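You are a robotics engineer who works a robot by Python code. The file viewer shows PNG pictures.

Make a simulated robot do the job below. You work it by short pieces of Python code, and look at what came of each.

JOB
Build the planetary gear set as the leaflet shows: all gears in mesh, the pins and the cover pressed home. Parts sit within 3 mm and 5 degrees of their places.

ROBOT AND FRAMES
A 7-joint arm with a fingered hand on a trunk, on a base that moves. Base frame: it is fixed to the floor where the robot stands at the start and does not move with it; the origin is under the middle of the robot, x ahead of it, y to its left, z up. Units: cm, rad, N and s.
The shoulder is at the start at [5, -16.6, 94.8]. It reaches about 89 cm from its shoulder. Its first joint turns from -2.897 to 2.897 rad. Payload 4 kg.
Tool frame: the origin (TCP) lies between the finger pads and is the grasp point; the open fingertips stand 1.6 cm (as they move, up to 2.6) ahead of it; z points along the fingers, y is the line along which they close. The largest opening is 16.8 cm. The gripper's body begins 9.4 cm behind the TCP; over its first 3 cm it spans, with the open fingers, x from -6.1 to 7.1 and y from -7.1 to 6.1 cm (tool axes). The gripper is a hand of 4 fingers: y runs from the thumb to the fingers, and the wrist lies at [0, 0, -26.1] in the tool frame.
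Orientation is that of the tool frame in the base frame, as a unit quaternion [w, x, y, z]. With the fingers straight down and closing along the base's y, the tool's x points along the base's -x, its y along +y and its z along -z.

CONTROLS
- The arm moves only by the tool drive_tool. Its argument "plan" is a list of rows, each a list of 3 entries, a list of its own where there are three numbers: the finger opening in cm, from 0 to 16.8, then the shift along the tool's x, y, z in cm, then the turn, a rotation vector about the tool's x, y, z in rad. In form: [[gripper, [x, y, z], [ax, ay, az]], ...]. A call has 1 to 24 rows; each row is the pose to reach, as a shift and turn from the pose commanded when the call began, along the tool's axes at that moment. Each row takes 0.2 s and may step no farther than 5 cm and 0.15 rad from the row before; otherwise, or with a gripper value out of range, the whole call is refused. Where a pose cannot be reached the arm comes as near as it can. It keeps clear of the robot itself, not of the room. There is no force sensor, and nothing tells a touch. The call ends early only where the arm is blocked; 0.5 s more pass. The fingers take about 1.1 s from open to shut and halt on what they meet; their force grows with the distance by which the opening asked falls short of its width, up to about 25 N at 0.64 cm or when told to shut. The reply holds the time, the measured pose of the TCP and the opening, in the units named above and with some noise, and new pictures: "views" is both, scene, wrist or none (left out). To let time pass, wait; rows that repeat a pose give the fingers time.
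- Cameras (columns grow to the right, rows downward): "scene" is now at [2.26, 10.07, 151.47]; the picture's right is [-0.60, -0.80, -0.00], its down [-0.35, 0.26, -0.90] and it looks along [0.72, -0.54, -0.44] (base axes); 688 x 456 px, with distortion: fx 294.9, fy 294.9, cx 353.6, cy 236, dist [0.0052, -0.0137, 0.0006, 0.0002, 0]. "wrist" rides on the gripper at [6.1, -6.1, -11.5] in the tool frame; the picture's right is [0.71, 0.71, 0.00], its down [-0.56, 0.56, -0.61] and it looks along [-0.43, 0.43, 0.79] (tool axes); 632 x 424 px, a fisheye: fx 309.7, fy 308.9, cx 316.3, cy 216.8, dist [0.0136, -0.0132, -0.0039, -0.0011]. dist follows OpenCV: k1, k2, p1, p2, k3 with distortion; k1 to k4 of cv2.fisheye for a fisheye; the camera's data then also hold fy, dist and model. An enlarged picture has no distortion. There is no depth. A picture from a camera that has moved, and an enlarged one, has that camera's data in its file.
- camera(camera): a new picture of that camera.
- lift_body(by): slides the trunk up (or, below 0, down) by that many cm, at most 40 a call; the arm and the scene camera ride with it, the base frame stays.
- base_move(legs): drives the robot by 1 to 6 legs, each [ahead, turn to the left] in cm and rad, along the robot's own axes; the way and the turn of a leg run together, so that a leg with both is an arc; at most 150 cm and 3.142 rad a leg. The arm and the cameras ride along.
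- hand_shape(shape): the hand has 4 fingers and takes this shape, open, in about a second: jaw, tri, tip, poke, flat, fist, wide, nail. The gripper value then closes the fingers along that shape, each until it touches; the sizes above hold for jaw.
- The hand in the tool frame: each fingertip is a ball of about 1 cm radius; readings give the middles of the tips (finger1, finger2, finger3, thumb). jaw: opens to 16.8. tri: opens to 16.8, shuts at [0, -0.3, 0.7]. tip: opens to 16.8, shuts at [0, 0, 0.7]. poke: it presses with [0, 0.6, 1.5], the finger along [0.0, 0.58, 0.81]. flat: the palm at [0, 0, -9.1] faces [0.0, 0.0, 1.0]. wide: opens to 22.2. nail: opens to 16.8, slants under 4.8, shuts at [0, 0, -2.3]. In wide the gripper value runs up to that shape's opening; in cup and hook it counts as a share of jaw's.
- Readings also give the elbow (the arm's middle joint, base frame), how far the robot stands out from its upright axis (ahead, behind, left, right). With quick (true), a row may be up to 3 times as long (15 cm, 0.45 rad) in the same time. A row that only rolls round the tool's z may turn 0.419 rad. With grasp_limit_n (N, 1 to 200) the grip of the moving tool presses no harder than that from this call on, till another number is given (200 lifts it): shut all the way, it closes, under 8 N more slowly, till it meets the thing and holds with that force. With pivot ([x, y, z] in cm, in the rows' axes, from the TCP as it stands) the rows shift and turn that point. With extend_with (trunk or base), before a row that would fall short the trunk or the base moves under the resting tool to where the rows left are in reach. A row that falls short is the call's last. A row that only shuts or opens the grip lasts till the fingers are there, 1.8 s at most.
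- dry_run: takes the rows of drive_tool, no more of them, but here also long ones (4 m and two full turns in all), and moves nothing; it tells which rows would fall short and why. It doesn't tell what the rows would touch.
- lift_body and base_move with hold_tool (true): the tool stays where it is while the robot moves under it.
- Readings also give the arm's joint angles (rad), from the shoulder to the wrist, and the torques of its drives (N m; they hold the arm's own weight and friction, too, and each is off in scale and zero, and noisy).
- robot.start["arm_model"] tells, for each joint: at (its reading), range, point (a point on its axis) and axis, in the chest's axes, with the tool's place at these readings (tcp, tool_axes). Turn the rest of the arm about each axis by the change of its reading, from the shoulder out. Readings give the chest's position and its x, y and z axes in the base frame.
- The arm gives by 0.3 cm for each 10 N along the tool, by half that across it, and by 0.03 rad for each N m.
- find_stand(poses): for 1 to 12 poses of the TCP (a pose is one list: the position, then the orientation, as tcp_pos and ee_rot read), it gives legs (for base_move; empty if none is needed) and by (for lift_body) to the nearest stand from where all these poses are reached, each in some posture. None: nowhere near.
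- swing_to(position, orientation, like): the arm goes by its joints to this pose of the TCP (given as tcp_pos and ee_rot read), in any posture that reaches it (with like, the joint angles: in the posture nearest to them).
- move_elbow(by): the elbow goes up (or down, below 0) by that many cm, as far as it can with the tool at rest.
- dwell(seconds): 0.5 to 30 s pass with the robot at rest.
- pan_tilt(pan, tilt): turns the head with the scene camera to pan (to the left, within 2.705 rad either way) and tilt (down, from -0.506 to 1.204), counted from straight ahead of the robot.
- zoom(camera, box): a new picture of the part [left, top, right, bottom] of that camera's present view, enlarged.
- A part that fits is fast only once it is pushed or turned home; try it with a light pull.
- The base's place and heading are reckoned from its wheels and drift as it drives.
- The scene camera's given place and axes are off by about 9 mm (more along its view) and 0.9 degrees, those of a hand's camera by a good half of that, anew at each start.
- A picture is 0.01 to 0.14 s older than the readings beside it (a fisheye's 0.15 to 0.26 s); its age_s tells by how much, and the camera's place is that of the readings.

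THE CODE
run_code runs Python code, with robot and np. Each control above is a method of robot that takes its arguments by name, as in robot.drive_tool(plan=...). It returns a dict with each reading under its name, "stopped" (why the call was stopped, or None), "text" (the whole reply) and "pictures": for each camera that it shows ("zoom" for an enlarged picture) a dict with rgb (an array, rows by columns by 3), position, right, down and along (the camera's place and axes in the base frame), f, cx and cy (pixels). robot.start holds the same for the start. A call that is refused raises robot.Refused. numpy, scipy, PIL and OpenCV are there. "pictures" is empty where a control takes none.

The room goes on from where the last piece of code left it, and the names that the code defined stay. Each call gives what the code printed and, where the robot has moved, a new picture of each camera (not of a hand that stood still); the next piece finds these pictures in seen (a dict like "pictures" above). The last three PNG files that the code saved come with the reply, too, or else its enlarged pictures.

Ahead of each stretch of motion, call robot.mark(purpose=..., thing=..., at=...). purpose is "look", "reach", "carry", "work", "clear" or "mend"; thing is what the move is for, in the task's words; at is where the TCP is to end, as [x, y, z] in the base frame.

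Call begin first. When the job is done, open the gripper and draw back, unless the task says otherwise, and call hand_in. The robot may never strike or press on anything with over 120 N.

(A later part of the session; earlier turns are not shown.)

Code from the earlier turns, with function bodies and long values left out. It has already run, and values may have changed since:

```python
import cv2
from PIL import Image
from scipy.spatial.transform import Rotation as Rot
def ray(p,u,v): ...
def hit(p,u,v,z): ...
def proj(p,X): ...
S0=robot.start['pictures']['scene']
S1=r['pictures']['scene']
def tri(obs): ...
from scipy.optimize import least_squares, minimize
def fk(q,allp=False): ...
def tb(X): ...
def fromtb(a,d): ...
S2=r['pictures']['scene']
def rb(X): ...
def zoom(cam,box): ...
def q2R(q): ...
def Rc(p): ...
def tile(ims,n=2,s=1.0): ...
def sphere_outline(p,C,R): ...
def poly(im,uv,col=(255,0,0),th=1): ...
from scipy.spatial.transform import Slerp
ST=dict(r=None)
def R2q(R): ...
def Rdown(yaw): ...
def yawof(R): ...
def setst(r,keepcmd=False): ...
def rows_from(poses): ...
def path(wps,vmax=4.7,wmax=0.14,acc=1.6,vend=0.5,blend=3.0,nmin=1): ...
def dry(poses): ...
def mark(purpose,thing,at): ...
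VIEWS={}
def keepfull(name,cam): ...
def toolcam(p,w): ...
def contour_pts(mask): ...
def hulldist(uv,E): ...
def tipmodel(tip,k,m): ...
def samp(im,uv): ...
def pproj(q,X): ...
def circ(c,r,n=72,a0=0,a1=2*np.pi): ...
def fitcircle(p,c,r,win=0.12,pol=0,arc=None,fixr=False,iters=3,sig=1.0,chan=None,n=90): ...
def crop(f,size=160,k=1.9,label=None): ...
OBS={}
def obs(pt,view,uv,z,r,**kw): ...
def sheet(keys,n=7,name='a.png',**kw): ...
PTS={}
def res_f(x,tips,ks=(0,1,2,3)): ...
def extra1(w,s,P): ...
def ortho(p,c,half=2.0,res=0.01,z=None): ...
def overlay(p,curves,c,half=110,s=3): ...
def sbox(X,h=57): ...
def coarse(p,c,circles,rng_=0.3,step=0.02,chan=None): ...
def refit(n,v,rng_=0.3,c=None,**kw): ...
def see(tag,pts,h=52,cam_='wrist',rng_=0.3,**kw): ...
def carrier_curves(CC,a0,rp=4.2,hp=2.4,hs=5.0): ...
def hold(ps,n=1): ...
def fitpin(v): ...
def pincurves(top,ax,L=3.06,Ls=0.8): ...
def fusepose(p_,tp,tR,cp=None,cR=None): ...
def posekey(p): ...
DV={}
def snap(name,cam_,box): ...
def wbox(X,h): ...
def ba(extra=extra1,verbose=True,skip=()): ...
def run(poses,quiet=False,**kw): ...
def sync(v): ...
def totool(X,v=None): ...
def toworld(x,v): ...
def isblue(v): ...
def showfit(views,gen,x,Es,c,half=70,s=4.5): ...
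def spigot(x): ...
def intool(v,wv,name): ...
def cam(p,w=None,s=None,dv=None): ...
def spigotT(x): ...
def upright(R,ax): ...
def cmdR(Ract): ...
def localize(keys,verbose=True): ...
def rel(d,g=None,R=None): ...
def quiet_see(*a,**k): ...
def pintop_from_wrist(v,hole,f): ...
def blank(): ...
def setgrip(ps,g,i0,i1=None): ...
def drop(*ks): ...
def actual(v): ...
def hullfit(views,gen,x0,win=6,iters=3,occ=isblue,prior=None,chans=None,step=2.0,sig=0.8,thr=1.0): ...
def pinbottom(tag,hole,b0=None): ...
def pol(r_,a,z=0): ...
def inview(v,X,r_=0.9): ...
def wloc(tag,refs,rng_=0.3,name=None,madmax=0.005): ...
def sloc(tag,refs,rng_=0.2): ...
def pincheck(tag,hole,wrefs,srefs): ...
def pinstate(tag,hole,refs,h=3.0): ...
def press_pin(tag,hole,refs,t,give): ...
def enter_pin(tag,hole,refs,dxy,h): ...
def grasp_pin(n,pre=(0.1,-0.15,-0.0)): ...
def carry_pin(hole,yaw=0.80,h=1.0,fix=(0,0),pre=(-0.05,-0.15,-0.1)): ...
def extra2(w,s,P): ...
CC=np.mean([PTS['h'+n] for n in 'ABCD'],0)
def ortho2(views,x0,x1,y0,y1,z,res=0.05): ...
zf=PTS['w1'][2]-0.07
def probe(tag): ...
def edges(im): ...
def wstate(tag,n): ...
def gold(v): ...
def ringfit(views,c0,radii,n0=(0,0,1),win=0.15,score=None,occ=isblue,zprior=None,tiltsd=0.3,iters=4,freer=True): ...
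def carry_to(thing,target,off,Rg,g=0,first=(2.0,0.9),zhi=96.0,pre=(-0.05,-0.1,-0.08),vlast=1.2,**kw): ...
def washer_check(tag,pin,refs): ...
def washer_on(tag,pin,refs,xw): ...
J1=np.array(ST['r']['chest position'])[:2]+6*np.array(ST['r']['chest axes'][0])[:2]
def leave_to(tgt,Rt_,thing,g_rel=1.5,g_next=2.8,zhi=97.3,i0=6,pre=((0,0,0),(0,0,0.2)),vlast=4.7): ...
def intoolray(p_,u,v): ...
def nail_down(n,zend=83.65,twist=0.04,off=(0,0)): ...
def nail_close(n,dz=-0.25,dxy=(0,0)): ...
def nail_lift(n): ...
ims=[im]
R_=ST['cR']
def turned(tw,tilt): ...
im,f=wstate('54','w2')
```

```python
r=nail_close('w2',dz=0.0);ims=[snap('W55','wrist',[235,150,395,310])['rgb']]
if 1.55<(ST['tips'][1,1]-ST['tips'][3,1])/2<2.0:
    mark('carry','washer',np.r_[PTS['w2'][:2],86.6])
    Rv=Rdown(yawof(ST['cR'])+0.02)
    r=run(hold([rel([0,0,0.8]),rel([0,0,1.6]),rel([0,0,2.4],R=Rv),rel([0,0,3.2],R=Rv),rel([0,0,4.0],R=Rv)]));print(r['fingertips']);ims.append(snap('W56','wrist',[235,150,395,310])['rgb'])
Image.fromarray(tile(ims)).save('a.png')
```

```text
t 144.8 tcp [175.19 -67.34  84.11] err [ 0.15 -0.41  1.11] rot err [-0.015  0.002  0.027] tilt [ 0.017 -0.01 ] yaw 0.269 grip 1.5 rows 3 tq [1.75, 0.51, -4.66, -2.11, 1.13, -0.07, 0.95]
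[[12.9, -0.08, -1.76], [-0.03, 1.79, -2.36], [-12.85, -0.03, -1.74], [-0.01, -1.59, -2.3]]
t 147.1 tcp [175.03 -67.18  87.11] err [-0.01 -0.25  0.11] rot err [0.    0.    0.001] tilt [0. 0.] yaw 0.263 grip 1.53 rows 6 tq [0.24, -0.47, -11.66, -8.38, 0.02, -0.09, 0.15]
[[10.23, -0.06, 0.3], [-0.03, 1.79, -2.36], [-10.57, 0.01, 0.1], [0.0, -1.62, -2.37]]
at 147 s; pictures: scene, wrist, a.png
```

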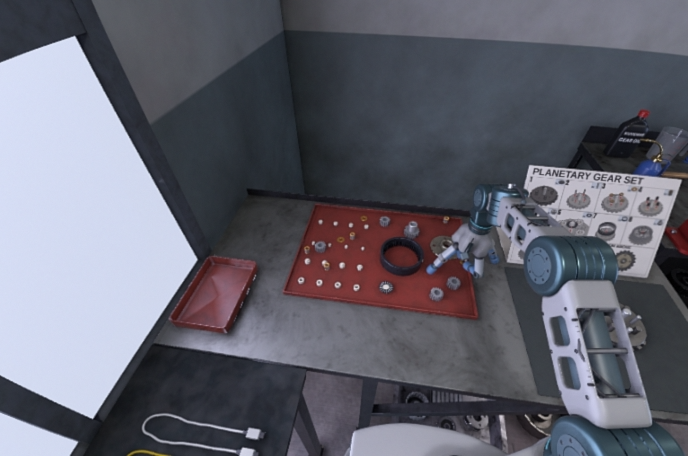

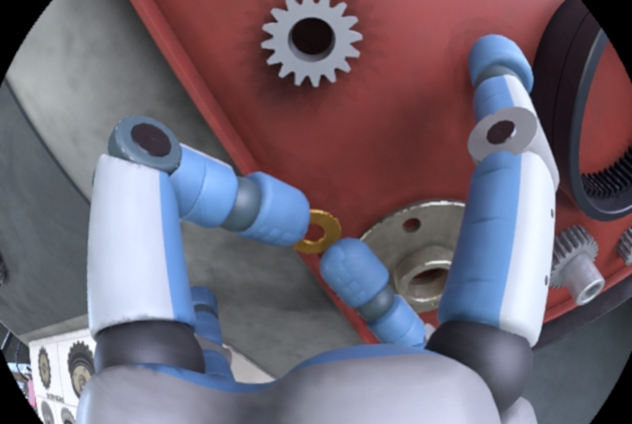

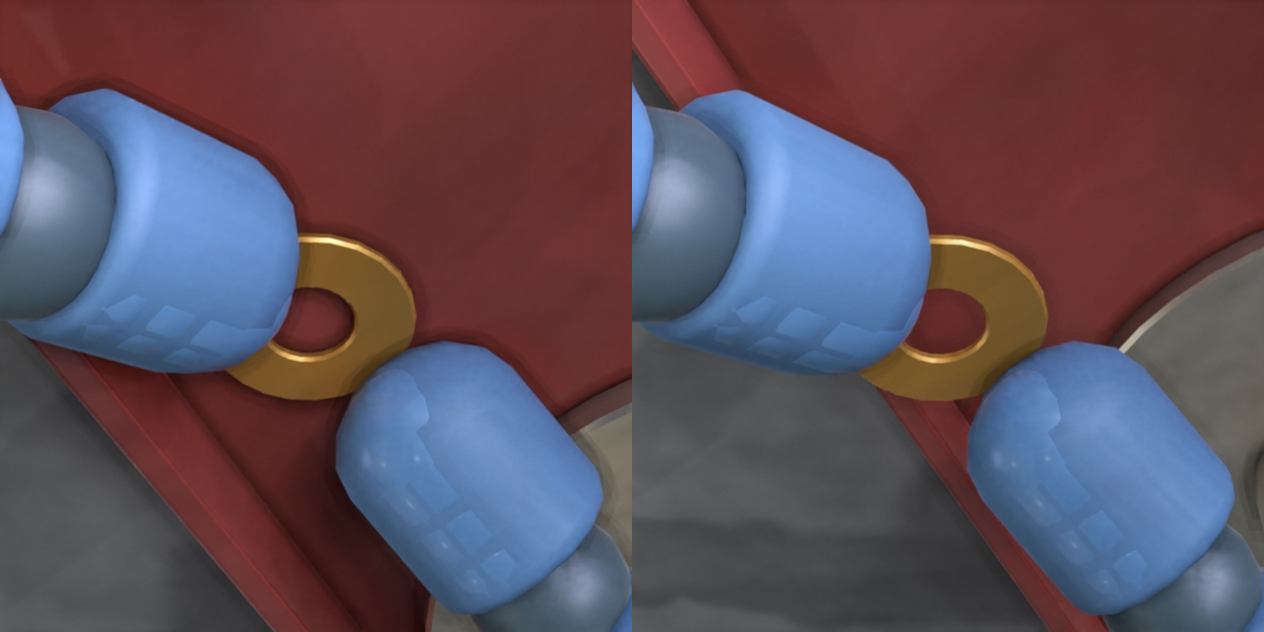

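```python
snap('S56','scene',sbox(ST['p']+[0,0,1.2],30));sloc('56',['g2','g1']);wloc('56',['g2'],rng_=0.5);actual('W56')
x,im=ringfit(['W56','S56'],toworld([-0.17,0.08,-1.22],'W56'),[(1.25,1),(0.52,-1)],zprior=0.03);WSH=totool(x[:3],'W56');print(x,WSH);Image.fromarray(im).save('c.png')
r=carry_to('washer',PTS['tD']+[0,0,0.8],WSH,Rdown(0.70),first=(1.5,1.5),zhi=95.5);print(r['fingertips'])
xw=washer_check('57','tD',['tA','qD','qA'])
```

```text
sloc ['g2', 'g1'] res [ 1.1  0.1 -1.  -0.1]
wloc ['g2'] [ 0.016  0.128 -0.008] [-0.  0.  0.] res [-0.  -0.1]
actual [175.018 -66.947  87.03 ] tilt [-0.    -0.001] yaw 0.263 diff to cmd [-0.022 -0.018  0.03 ]
[174.891 -67.099  88.261  -0.011   0.062   1.24    0.475] [-0.163  0.115 -1.231]
t 150.7 tcp [134.27 -50.36  89.64] err [ 0.2  -0.2  -0.09] rot err [-0.001  0.004  0.002] tilt [-0.004 -0.001] yaw 0.702 grip 1.53 rows 17 tq [1.02, -0.95, -12.08, -8.47, 0.18, -0.15, 0.2]
[[10.23, -0.06, 0.3], [-0.03, 1.79, -2.36], [-10.57, 0.01, 0.1], [0.0, -1.62, -2.37]]
wloc ['tA', 'qA'] [-0.096 -0.101  0.371] [-0. -0. -0.] res [-1.1 -2.2  0.9  5.1]
actual [134.131 -50.392  90.012] tilt [-0.004 -0.001] yaw 0.701 diff to cmd [ 0.06 -0.23  0.28]
washer in tool [-0.183  0.132 -1.231] tilt [-0.014  0.073] radii [1.238 0.503] rel to pin [ 0.01  -0.355  1.   ]
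at 151 s; pictures: scene, wrist, c.png, b.png, a.png
```

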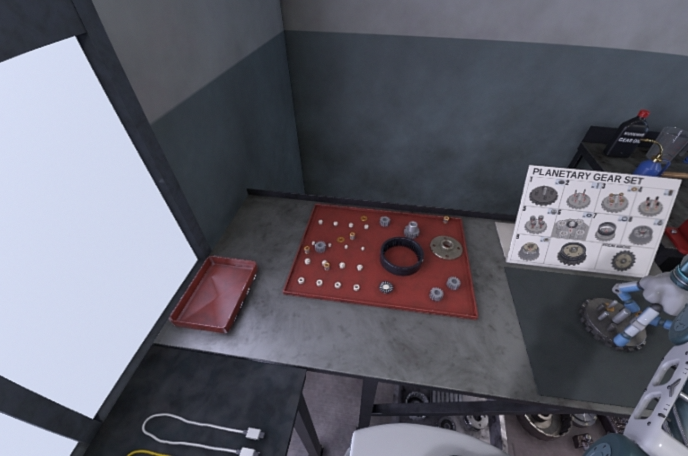

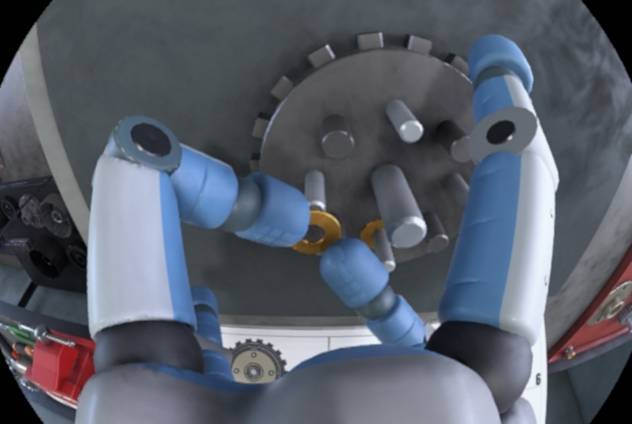

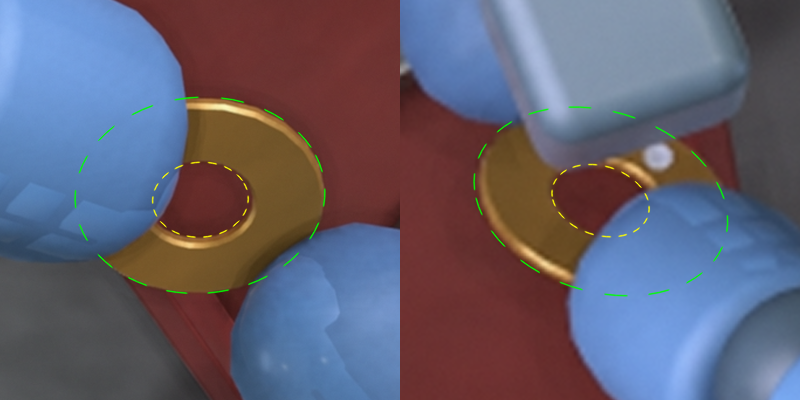

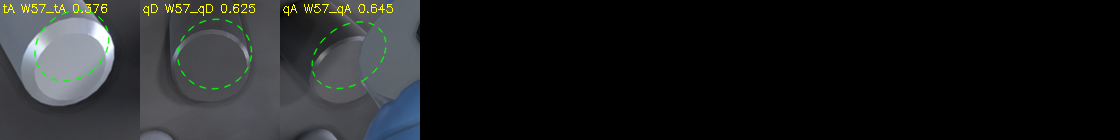

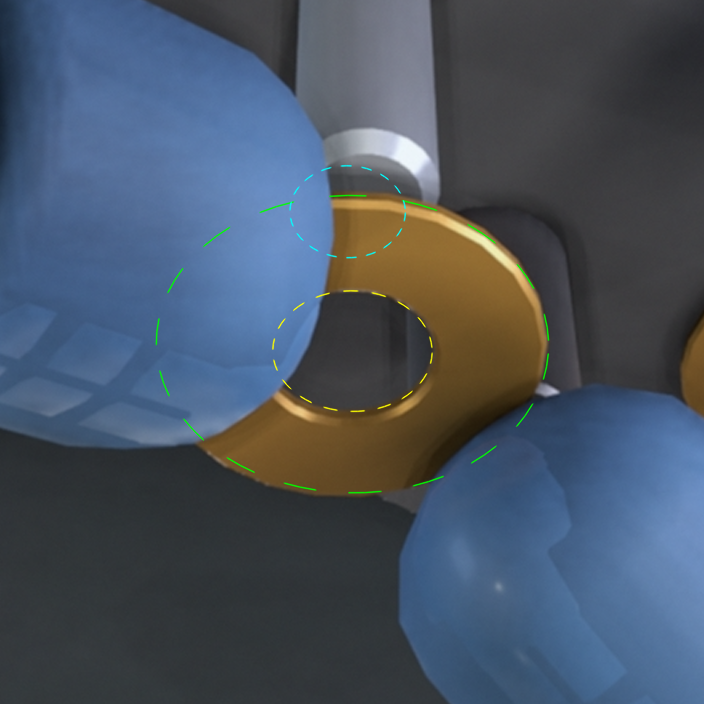

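```python
DV.pop(posekey(VIEWS['W57']),None)
k=see('W57',['tA','qD','sh','tC','qB'],rng_=0.6)
k2=see('S57',['tA','tB','tC','qA','qB','sh'],cam_='scene',rng_=0.4)
sheet(k+k2,6,size=170)
k3=see('S57',['g1','g2','w3','w4'],cam_='scene',rng_=0.3);drop(*k3)
snap('S57','scene',sbox(CC+[0,0,1],40));Image.fromarray(VIEWS['S57']['rgb']).save('b.png')
```

```text
tA d [0.001 0.232] r 0.376 mad 0.005
qD d [0.174 0.254] r 0.631 mad 0.006
sh d [-0.035  0.598] r 0.654 mad 0.004
tC d [-0.317 -0.612] r 0.397 mad 0.007
qB d [-0.138  0.626] r 0.616 mad 0.004
tA d [ 0.415 -0.137] r 0.386 mad 0.003
tB d [ 0.015 -0.013] r 0.381 mad 0.003
tC d [ 0.01  -0.032] r 0.394 mad 0.003
qA d [ 0.038 -0.029] r 0.639 mad 0.002
qB d [-0.019  0.051] r 0.643 mad 0.003
sh d [0.048 0.008] r 0.702 mad 0.003
g1 d [-0.003  0.013] r 0.828 mad 0.004
g2 d [ 0.    -0.009] r 0.830 mad 0.003
w3 d [0.017 0.009] r 1.239 mad 0.006
w4 d [-0.005  0.006] r 1.241 mad 0.006
at 151 s; pictures: a.png, b.png
```

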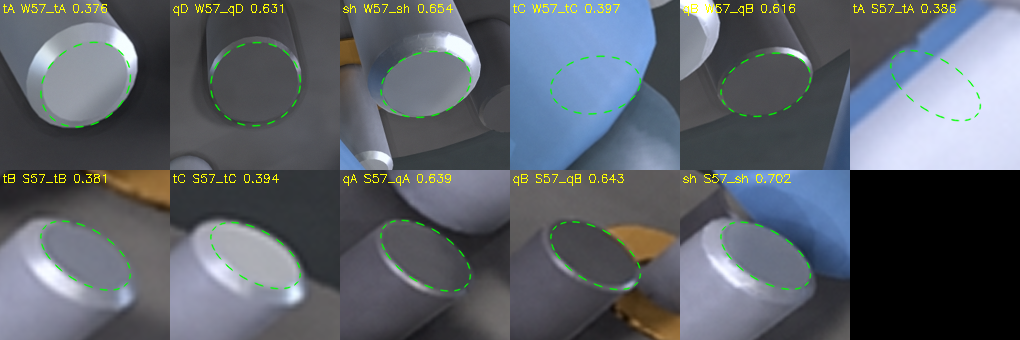

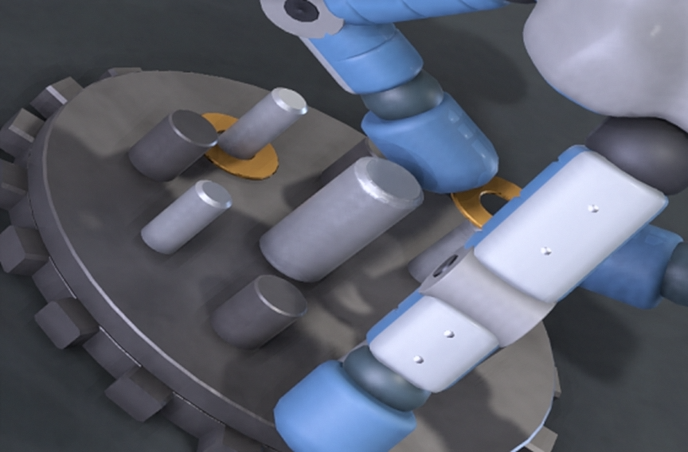

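```python
drop(*k2);drop(*k)
def localize(keys,verbose=True,sz=0.12):
    p0=OBS[keys[0]]['p'];w_=p0['cam']=='wrist';sdv=np.array([0.09,0.09,sz]+[0.001]*3 if w_ else [0.03]*3+[0.0006]*3)
    def f(dv):
        out=[(proj(cam(OBS[k]['p'],dv=dv),PTS[k[0]])[0]-OBS[k]['uv'])/np.hypot(0.4,0.006*OBS[k]['p']['f']/OBS[k]['dist'])/OBS[k].get('sg',1) for k in keys]
        return np.r_[np.concatenate(out),dv/sdv]
    so=least_squares(f,np.zeros(6),loss='soft_l1',f_scale=2,x_scale=sdv);DV[posekey(p0)]=so.x
    if verbose: print('loc',p0['cam'],so.x[:3].round(3),so.x[3:].round(4),'res',so.fun[:-6].round(1))
    return so
def crop(f,size=160,k=1.9,label=None):
    p=f['p'];q=cam(p);c=hit(q,*f['uv'],f['c'][2]);r_=f['r']*np.linalg.norm(c-q['position'])/f['dist']
    uv=proj(q,circ(c,r_));h=max(np.ptp(uv[:,0]),np.ptp(uv[:,1]))*k/2;s=size/(2*h)
    M=np.array([[s,0,size/2-s*f['uv'][0]],[0,s,size/2-s*f['uv'][1]]]);im=cv2.warpAffine(p['rgb'],M,(size,size),flags=cv2.INTER_CUBIC)
    uv=uv*s+M[:,2]
    for j in range(0,70,4): poly(im,uv[j:j+3],(0,255,0))
    if label: cv2.putText(im,label,(2,12),0,0.4,(255,255,0),1)
    return im
def hold(ps,n=2): return ps+[ps[-1]]*n
k=see('W57',['tA','qD','sh','qB'],rng_=0.7);localize(k,sz=0.6);drop(*k)
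q=cam(VIEWS['W57']);print(q['TP']);ST['aR']=q['TR'];ST['cp']=np.r_[q['TP'][:2],VIEWS['W57']['tp'][2]]
WSH=np.array([-0.183,0.132,-1.231]);xw=ST['cp']+ST['aR']@WSH
d=PTS['tD']+[0,0,0.22]-xw;print(d);mark('carry','washer',ST['cp']+d)
r=run(hold([rel(d)]))
xw=washer_check('58','tD',['tA','qD','sh','qB'])
```

```text
tA d [-0.002  0.231] r 0.376 mad 0.004
qD d [0.172 0.262] r 0.625 mad 0.005
sh d [-0.073  0.619] r 0.682 mad 0.006
qB d [-0.155  0.635] r 0.621 mad 0.004
loc wrist [-0.198  0.081  0.745] [0.    0.001 0.001] res [-3.4 -0.3  0.3 -0.6  3.9  2.2 -0.4 -0.8]
[134.028 -50.21   90.386]
[ 0.091  0.173 -0.409]
t 151.4 tcp [134.26 -50.17  89.14] err [ 0.14 -0.13 -0.09] rot err [-0.001  0.004  0.   ] tilt [-0.004 -0.001] yaw 0.700 grip 1.53 rows 3 tq [0.06, -0.21, -11.99, -9.15, -0.09, -0.03, 0.14]
wloc ['tA', 'qD', 'sh', 'qB'] [-0.064  0.029  0.146] [ 0.  0. -0.] res [-0.1 -0.8  0.3  0.1  0.3  0.9 -0.6 -0.1]
actual [134.261 -50.062  89.295] tilt [-0.004 -0.001] yaw 0.700 diff to cmd [ 0.142 -0.025  0.064]
washer in tool [-0.184  0.128 -1.231] tilt [-0.014  0.06 ] radii [1.239 0.498] rel to pin [ 0.138 -0.022  0.284]
at 151 s; pictures: scene, wrist, b.png, a.png
```

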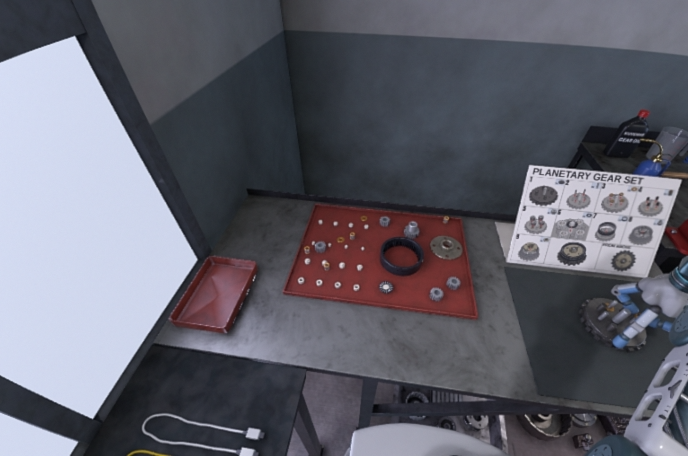

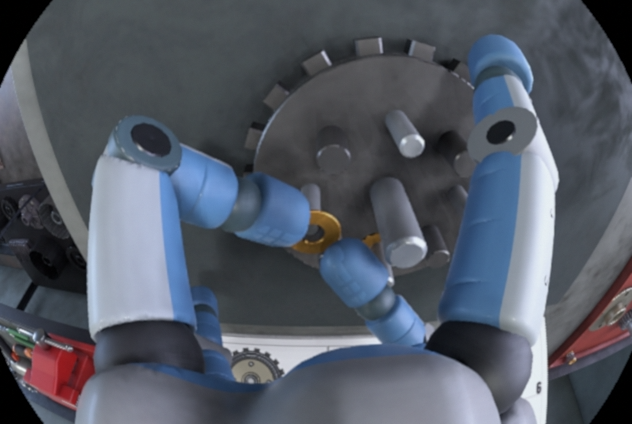

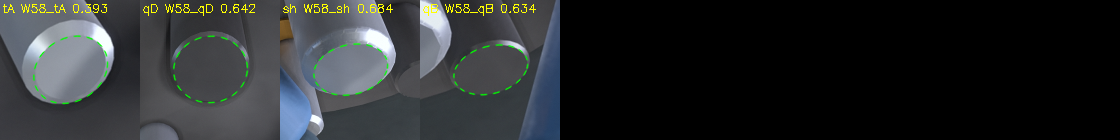

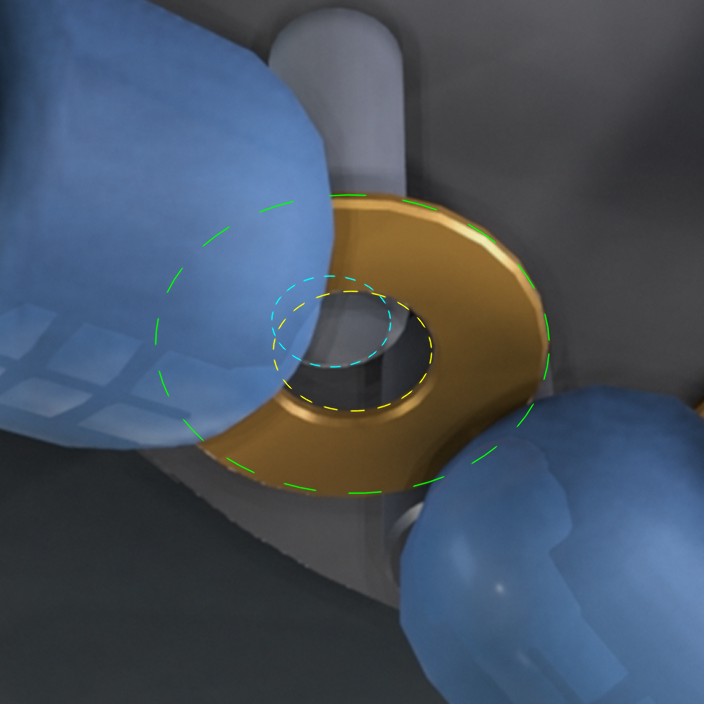

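```python
def washer_on(tag,pin,refs,xw):
    d=PTS[pin]+[0,0,-0.55]-xw;mark('carry','washer',ST['cp']+d)
    r=run(hold([rel(d*[1,1,0.15]),rel(d*[1,1,0.55]),rel(d)],1))
    return washer_check(tag,pin,refs)
xw=washer_on('59','tD',['tA','qD','sh','qB'],xw)
```

```text
t 152.3 tcp [134.18 -50.08  88.47] err [ 0.06 -0.04  0.01] rot err [-0.001  0.004  0.   ] tilt [-0.004 -0.001] yaw 0.700 grip 1.54 rows 4 tq [0.57, -0.13, -12.16, -9.02, 0.14, -0.28, 0.16]
wloc ['tA', 'qD'] [-0.052  0.012  0.281] [-0.  0.  0.] res [ 0.5 -0.6 -0.6  0.7]
actual [134.104 -50.024  88.775] tilt [-0.004 -0.001] yaw 0.701 diff to cmd [-0.019  0.016  0.314]
washer in tool [-0.2    0.193 -1.231] tilt [0.006 0.08 ] radii [1.221 0.525] rel to pin [ 0.01  -0.043 -0.236]
at 152 s; pictures: scene, wrist, b.png, a.png
```

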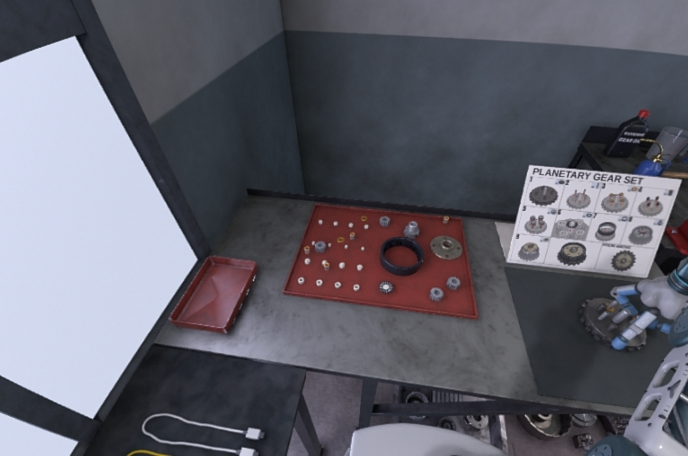

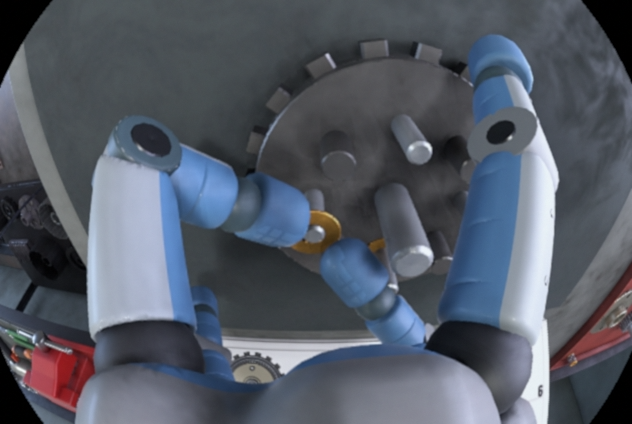

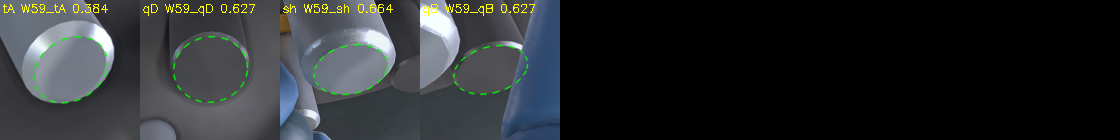

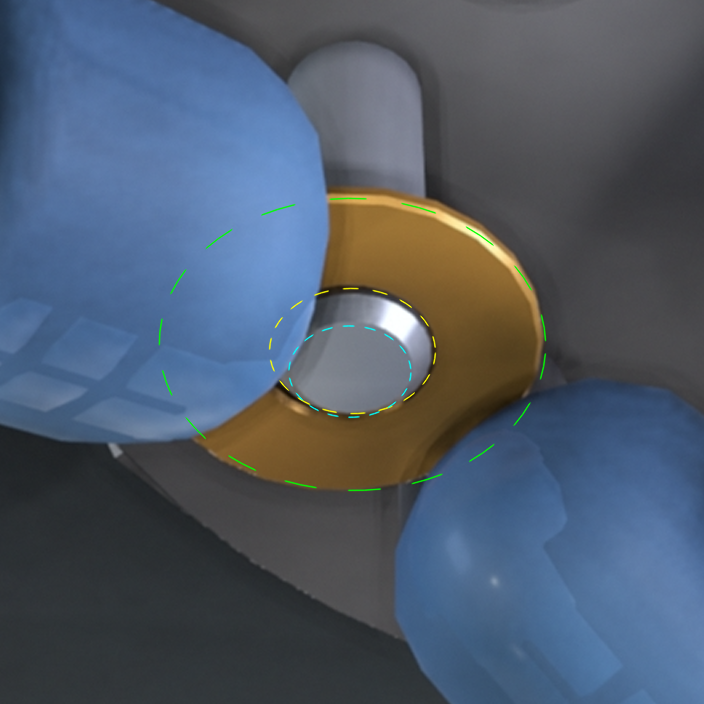

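```python
F1=np.array([12.42,0,-1.31])
def Rdrag(side,out,az=np.radians(-76)):
    e=np.array([np.cos(az),np.sin(az),0]);R=Rdown(az+np.pi/2);xh=R[:,0]
    R=Rot.from_rotvec(np.cross(xh,[0,0,-1.])*side).as_matrix()@R
    return Rot.from_rotvec(np.cross([0,0,-1.],e)*out).as_matrix()@R
RD=Rdrag(np.radians(32),np.radians(21))
HP=dict(F1=F1,F1k=[8.4,0,-5.8],F3=[-12.4,0,-1.3],F2=[0,2.5,-2.3],T=[0,-2.5,-2.3],F2k=[0,7.8,-5.2],Tk=[0,-7.8,-5.2],cam=[7,-7,-12],wrist=[0,0,-26.1])
tip=np.r_[PTS['w4'][:2],zf+0.85];tcp_=tip-RD@F1
for n,v in HP.items(): X=tcp_+RD@np.array(v);print(n,X.round(1),'h %.1f'%(X[2]-zf),'reach %.1f'%np.linalg.norm(X[:2]-J1))
S_=cam(VIEWS['S4']);print('wall corner',tri([(cam(dict(S0,cam='fixed')),362,128),(cam(dict(S1,cam='fixed')),436,81)]), 'back lip',hit(cam(VIEWS['S49_w4']),344,163,85.0))
def drypose(pl):
    r=robot.dry_run(plan=rows_from([(p_,R_,2.3) for p_,R_ in pl]));print(r['text'])
drypose([(np.r_[ST['cp'][:2],96],ST['cR']),(tcp_+[0,0,8],RD),(tcp_+[0,0,-0.5],RD),(tcp_+[-3.8,2.7,-0.5],RD),(tcp_+[-2.5,27,-0.5],RD)])
```

```text
F1 [206.1 -87.7  86.1] h 0.8 reach 80.2
F1k [204.6 -85.9  91.7] h 6.4 reach 78.1
F3 [184.6 -88.2  98.4] h 13.1 reach 78.5
F2 [196.3 -89.8  93.9] h 8.7 reach 80.6
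T [195.2 -85.3  92.1] h 6.9 reach 75.9
F2k [198.8 -93.4  98.1] h 12.9 reach 84.4
Tk [195.3 -79.3  92.5] h 7.3 reach 70.0
cam [204.6 -77.   94.7] h 9.5 reach 69.4
wrist [206.3 -77.5 111.9] h 26.6 reach 70.3
wall corner (array([ 234.67 , -174.851,  122.109]), [0.67, 0.67]) back lip [206.274 -94.754  85.   ]
would fall short: row 2, 3 (row 2: the arm can't take that pose from this posture; short by 4.3 cm and 0.052 rad; another posture of the arm reaches the last pose; with extend_with the robot looks for a place from which the rows are in reach)
fingertips at the last pose, as now bent (base frame): [[201.1, -61.5, 85.0], [193.7, -62.2, 92.8], [183.1, -61.8, 95.5], [193.0, -59.1, 91.6]]
at 152 s; pictures: scene, wrist
```

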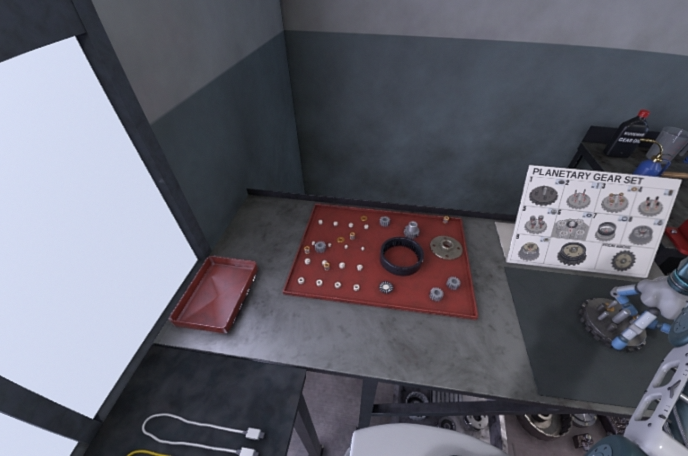

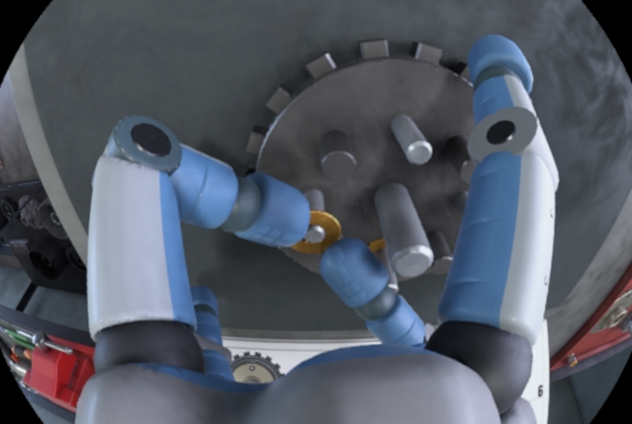

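```python
def Rdrag(out,az=np.radians(-76)):
    e=np.array([np.cos(az),np.sin(az),0]);return Rot.from_rotvec(np.cross([0,0,-1.],e)*out).as_matrix()@Rdown(az+np.pi)
for out in (48,52):
    RD=Rdrag(np.radians(out));tcp_=tip-RD@F1
    print(out,{n:(np.round((tcp_+RD@np.array(v)),1).tolist()) for n,v in HP.items()})
    drypose([(np.r_[ST['cp'][:2],96],ST['cR']),(tcp_+[0,0,6],RD),(tcp_+[0,0,-0.5],RD),(tcp_+[-3.8,2.7,-0.5],RD),(tcp_+[-2.5,27,-0.5],RD)])
c0=cam(dict(S0,cam='fixed'));c1=cam(dict(S1,cam='fixed'));c2=cam(dict(S2,cam='fixed'));c4=cam(VIEWS['S4'])
print('corner',tri([(c0,362,128),(c1,436,81),(c2,202,51),(c4,284,28)]))
```

```text
48 {'F1': [206.1, -87.7, 86.1], 'F1k': [206.0, -87.1, 92.1], 'F3': [210.2, -103.8, 104.5], 'F2': [210.4, -94.5, 96.0], 'T': [205.5, -95.7, 96.0], 'F2k': [215.0, -91.1, 97.9], 'Tk': [199.9, -94.9, 97.9], 'cam': [198.3, -85.2, 97.3], 'wrist': [203.7, -77.9, 111.9]}
every row is in reach
fingertips at the last pose, as now bent (base frame): [[204.3, -63.3, 85.7], [207.3, -67.7, 95.1], [207.7, -76.7, 101.4], [203.9, -68.4, 95.2]]
52 {'F1': [206.1, -87.7, 86.1], 'F1k': [205.9, -86.7, 92.0], 'F3': [209.8, -102.5, 105.7], 'F2': [210.2, -93.8, 96.5], 'T': [205.4, -95.0, 96.5], 'F2k': [214.8, -90.3, 98.3], 'Tk': [199.7, -94.0, 98.3], 'cam': [198.1, -84.5, 97.0], 'wrist': [203.3, -76.2, 111.2]}
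every row is in reach
fingertips at the last pose, as now bent (base frame): [[204.3, -63.3, 85.9], [207.1, -67.0, 95.6], [207.4, -75.6, 102.5], [203.8, -67.7, 95.7]]
corner (array([ 249.472, -190.376,  121.187]), [3.52, 2.85, 4.14, 4.45])
at 152 s; pictures: scene, wrist
```

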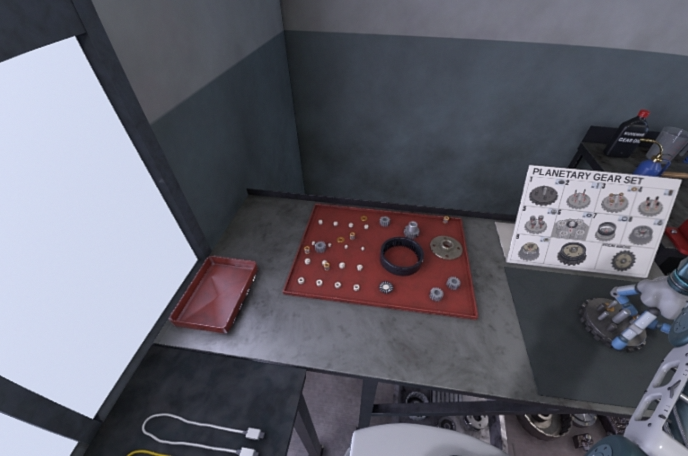

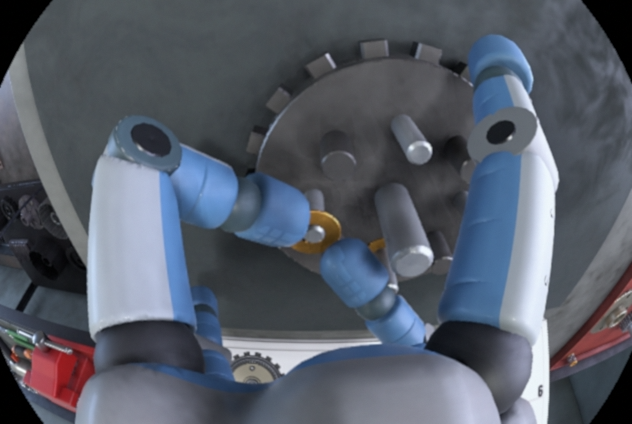

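```python
RD=Rdrag(np.radians(50))
tgt=np.r_[PTS['w4'][:2],zf+0.85+1.5]-RD@F1
p0=ST['cp'].copy();mark('clear','washer',np.r_[p0[:2],96])
r=run([rel([0,0,0],2.3),rel([0,0,0],2.3),rel([0,0,0.3],2.3)],quiet=True)
mark('reach','washer',tgt)
Rm=Slerp([0,1],Rot.from_matrix([ST['cR'],RD]))(0.5).as_matrix()
ps=path([(np.r_[p0[:2],96],None,2.3),([178,-62,103],Rm,2.3),(tgt+[0,1,6],RD,2.3),(tgt+[0,0,1.2],RD,2.3),(tgt,RD,2.3,1.0)],blend=4)
Xs=np.array([[p_+R_@np.array(v) for v in HP.values()] for p_,R_,g in ps])
m=Xs[...,0]<163;print('leaflet margin',(Xs[...,1]-(-68-0.55*(Xs[...,2]-85)))[m].min(),'lowest over tray',Xs[:-4][...,2][(Xs[:-4][...,0]>172)].min(),len(ps))
r=run(hold(ps));print(r['fingertips'],r['joint angles'])
snap('W60','wrist',[440,0,632,192]);snap('S60','scene',sbox(PTS['w4']+[0,0,3],40))
Image.fromarray(tile([VIEWS['W60']['rgb'],VIEWS['S60']['rgb']])).save('a.png')
```

```text
leaflet margin 10.93497221294011 lowest over tray 93.90066044433016 26
t 160.0 tcp [208.56 -96.5   96.05] err [ 0.25 -0.07 -0.23] rot err [-0.005  0.002 -0.003] tilt [ 0.181 -0.747] yaw 1.816 grip 2.31 rows 28 tq [0.89, -0.67, -13.56, -9.86, 0.16, -1.56, 0.1]
[[12.52, 0.03, -1.26], [-0.07, 2.13, -2.37], [-12.36, -0.08, -1.22], [-0.03, -2.1, -2.39]] [0.155, -0.646, 1.323, 0.407, 0.143, 0.538, -1.546]
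at 160 s; pictures: scene, wrist, a.png
```

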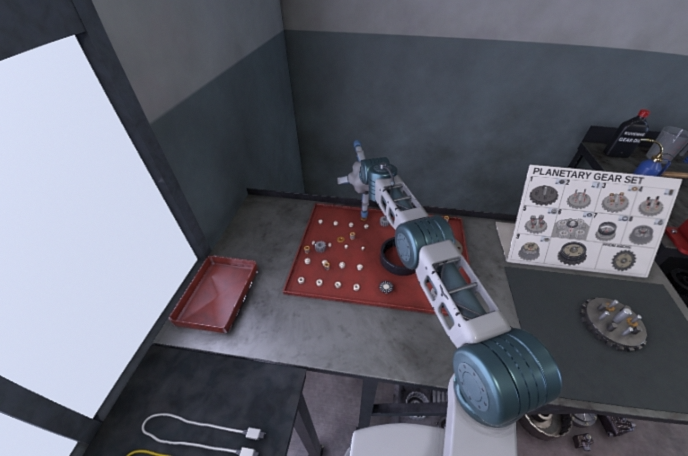

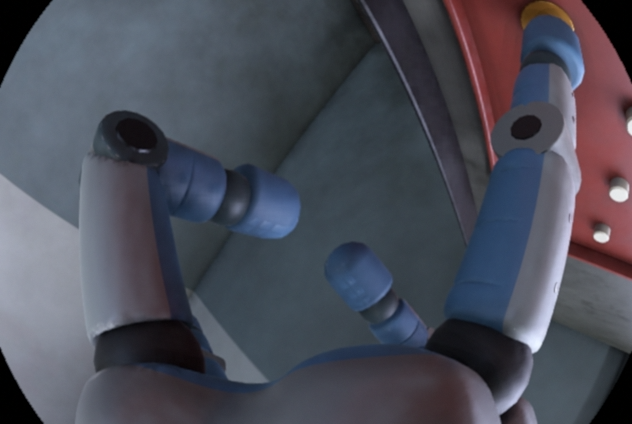

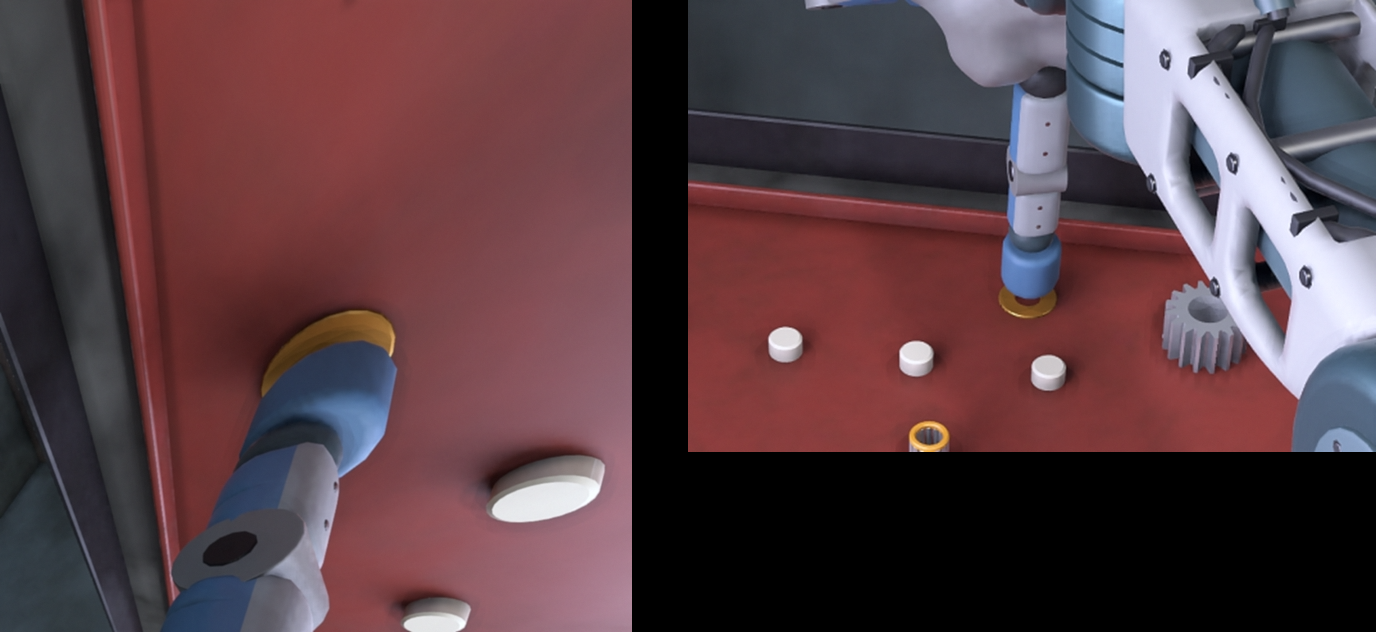

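```python
q=cam(VIEWS['W60']);print(q['TP'],q['TP']+q['TR']@F1-PTS['w4'])
x,im=ringfit(['W60'],PTS['w4'],[(1.24,1)],zprior=0.002,tiltsd=0.001,win=0.4,freer=False);print(x[:3]-PTS['w4']);Image.fromarray(im).save('b.png')
tipw=q['TP']+q['TR']@F1;print('tip rel washer (wrist)',tipw-x[:3])
im2=VIEWS['S60']['rgb'].copy();poly(im2,sphere_outline(cam(VIEWS['S60']),tipw-x[:3]+PTS['w4'],0.9),(255,255,0));Image.fromarray(tile([im2[180:380,240:440]],1,3)).save('a.png')
```

```text
[208.48  -96.337  95.993] [0.177 0.056 1.953]
[ 0.192 -0.238  0.   ]
tip rel washer (wrist) [-0.016  0.294  1.953]
at 160 s; pictures: b.png, a.png
```

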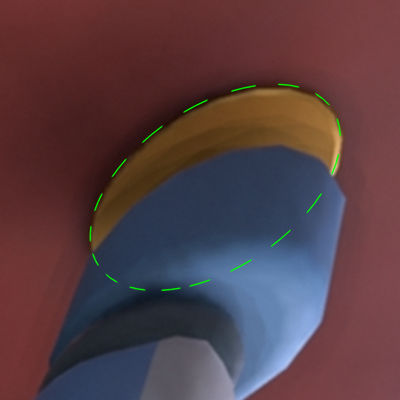

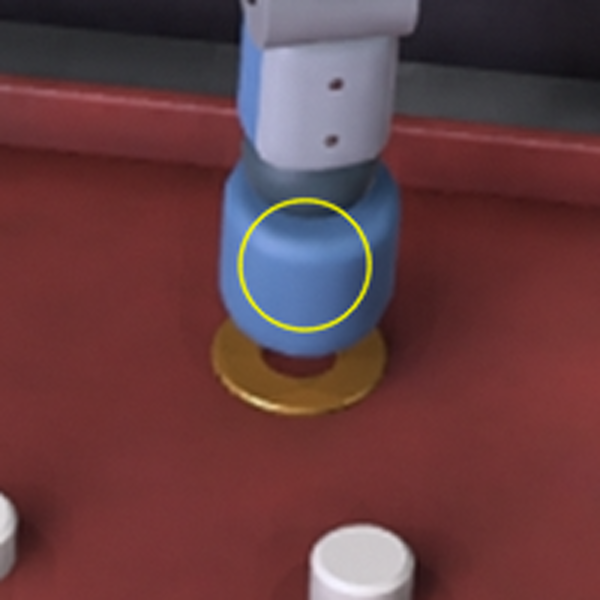

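```python
ST['cp']=q['TP'].copy();ST['aR']=q['TR']
d=np.array([-0.05,-0.15,-1.42]);mark('reach','washer',ST['cp']+d)
r=run(hold([rel(d*[1,1,0.4]),rel(d*[1,1,0.75]),rel(d)],1));print(r['fingertips'][0])
OFF=ST['cp']-np.r_[PTS['w4'][:2],0]
def dragpath(pts,v=1.5,blend=1.5): return path([(OFF+np.r_[p_,0],None,None,v) for p_ in pts],blend=blend,acc=0.8)
mark('work','washer',OFF+[202.4,-84,0])
r=run(hold(dragpath([(202.5,-86.0),(202.3,-83.0)],v=1.0),1));print(r['fingertips'][0])
def dragview(tag,xy):
    snap('W'+tag,'wrist',[470,0,632,162]);snap('S'+tag,'scene',sbox(np.r_[xy,zf+1],30))
    Image.fromarray(tile([VIEWS['W'+tag]['rgb'],VIEWS['S'+tag]['rgb']])).save('a.png')
dragview('61',(202.3,-83))
```

```text
t 161.3 tcp [208.31 -96.59  95.02] err [-0.12 -0.1   0.45] rot err [ 0.008  0.004 -0.003] tilt [ 0.18  -0.739] yaw 1.814 grip 2.31 rows 4 tq [0.28, -0.06, -9.47, -6.56, 0.09, -0.06, 0.04]
[12.21, 0.05, -1.17]
t 163.4 tcp [204.47 -91.97  95.  ] err [-0.13 -0.19  0.43] rot err [ 0.002  0.004 -0.001] tilt [ 0.182 -0.742] yaw 1.819 grip 2.31 rows 9 tq [-0.01, -0.81, -9.99, -6.24, -0.2, 0.13, 0.16]
[12.38, -0.04, -1.3]
at 163 s; pictures: scene, wrist, a.png
```

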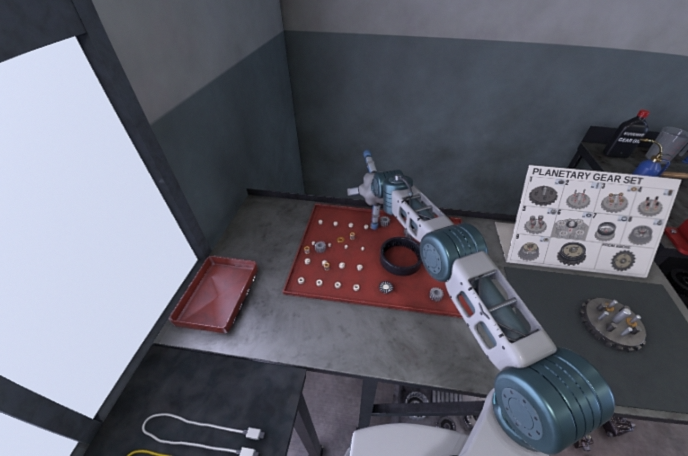

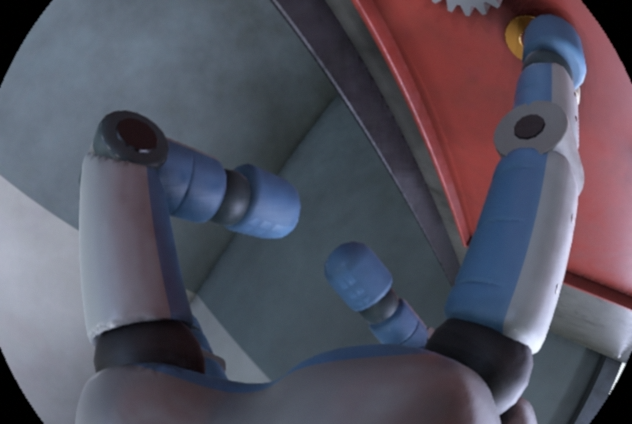

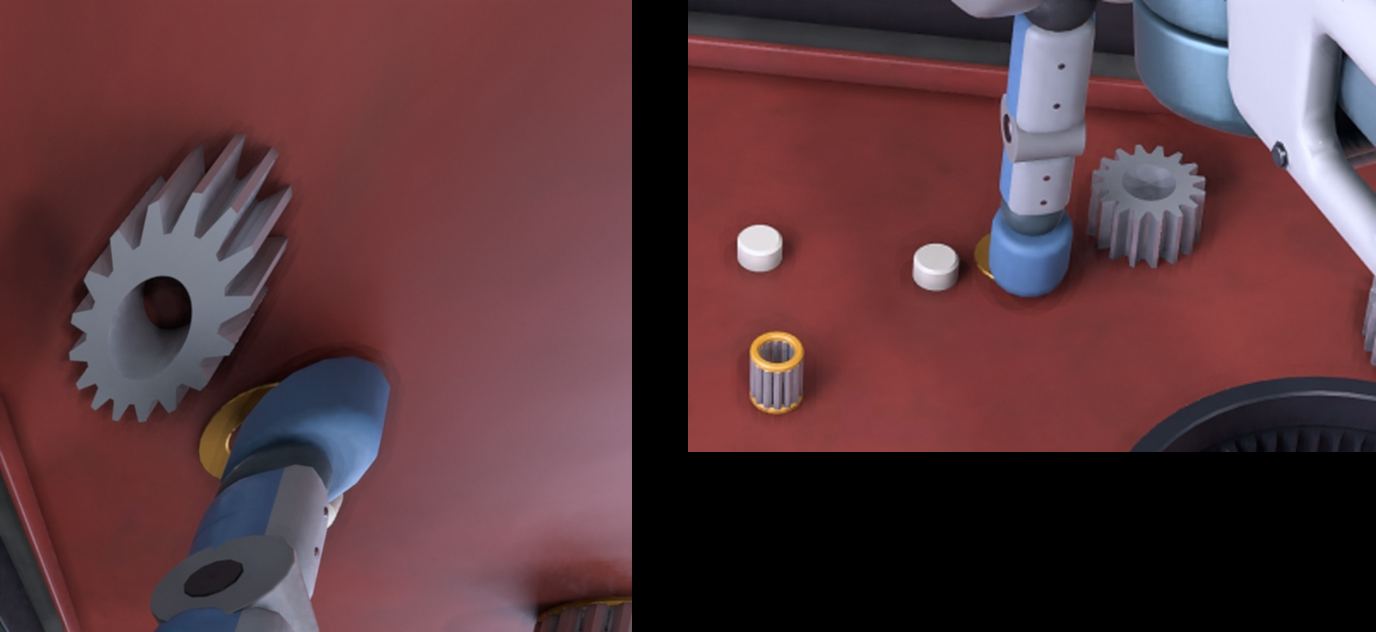

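```python
def dragmeas(tag,guess):
    q=cam(VIEWS['W'+tag]);tipw=q['TP']+q['TR']@ST['tips'][0]
    c=coarse(VIEWS['W'+tag],np.r_[guess,PTS['w1'][2]],[(1.24,0,-1)],1.2,0.06,chan=[0,1.5,-1.5])
    x,im=ringfit(['W'+tag,'S'+tag],c,[(1.24,1)],zprior=0.002,tiltsd=0.001,win=0.3,freer=False);print('washer',x[:3],'tip',tipw,'washer-tip',x[:3]-tipw);Image.fromarray(im).save('b.png');return x[:3],tipw
dragmeas('61',(202.7,-83.8))
```

```text
washer [202.615 -84.119  85.33 ] tip [202.267 -83.172  86.356] washer-tip [ 0.348 -0.947 -1.026]
at 163 s; pictures: b.png
```

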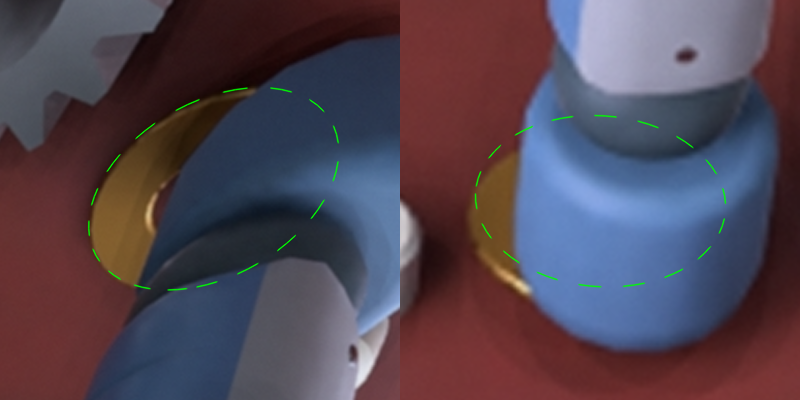

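```python
mark('work','washer',OFF+[202.5,-79,0])
r=run(hold(dragpath([(202.5,-79.0)],v=1.0),2));print(r['fingertips'][0])
dragview('62',(202.5,-79));dragmeas('62',(202.6,-80.3))
```

```text
t 164.8 tcp [204.63 -87.94  94.99] err [-0.17 -0.16  0.42] rot err [ 0.003  0.006 -0.001] tilt [ 0.181 -0.742] yaw 1.820 grip 2.31 rows 7 tq [-0.47, -0.65, -10.04, -6.41, -0.27, -0.24, 0.2]
[12.14, 0.03, -1.18]
washer [202.778 -80.474  85.33 ] tip [202.493 -79.457  86.415] washer-tip [ 0.285 -1.017 -1.085]
at 165 s; pictures: scene, wrist, a.png, b.png
```

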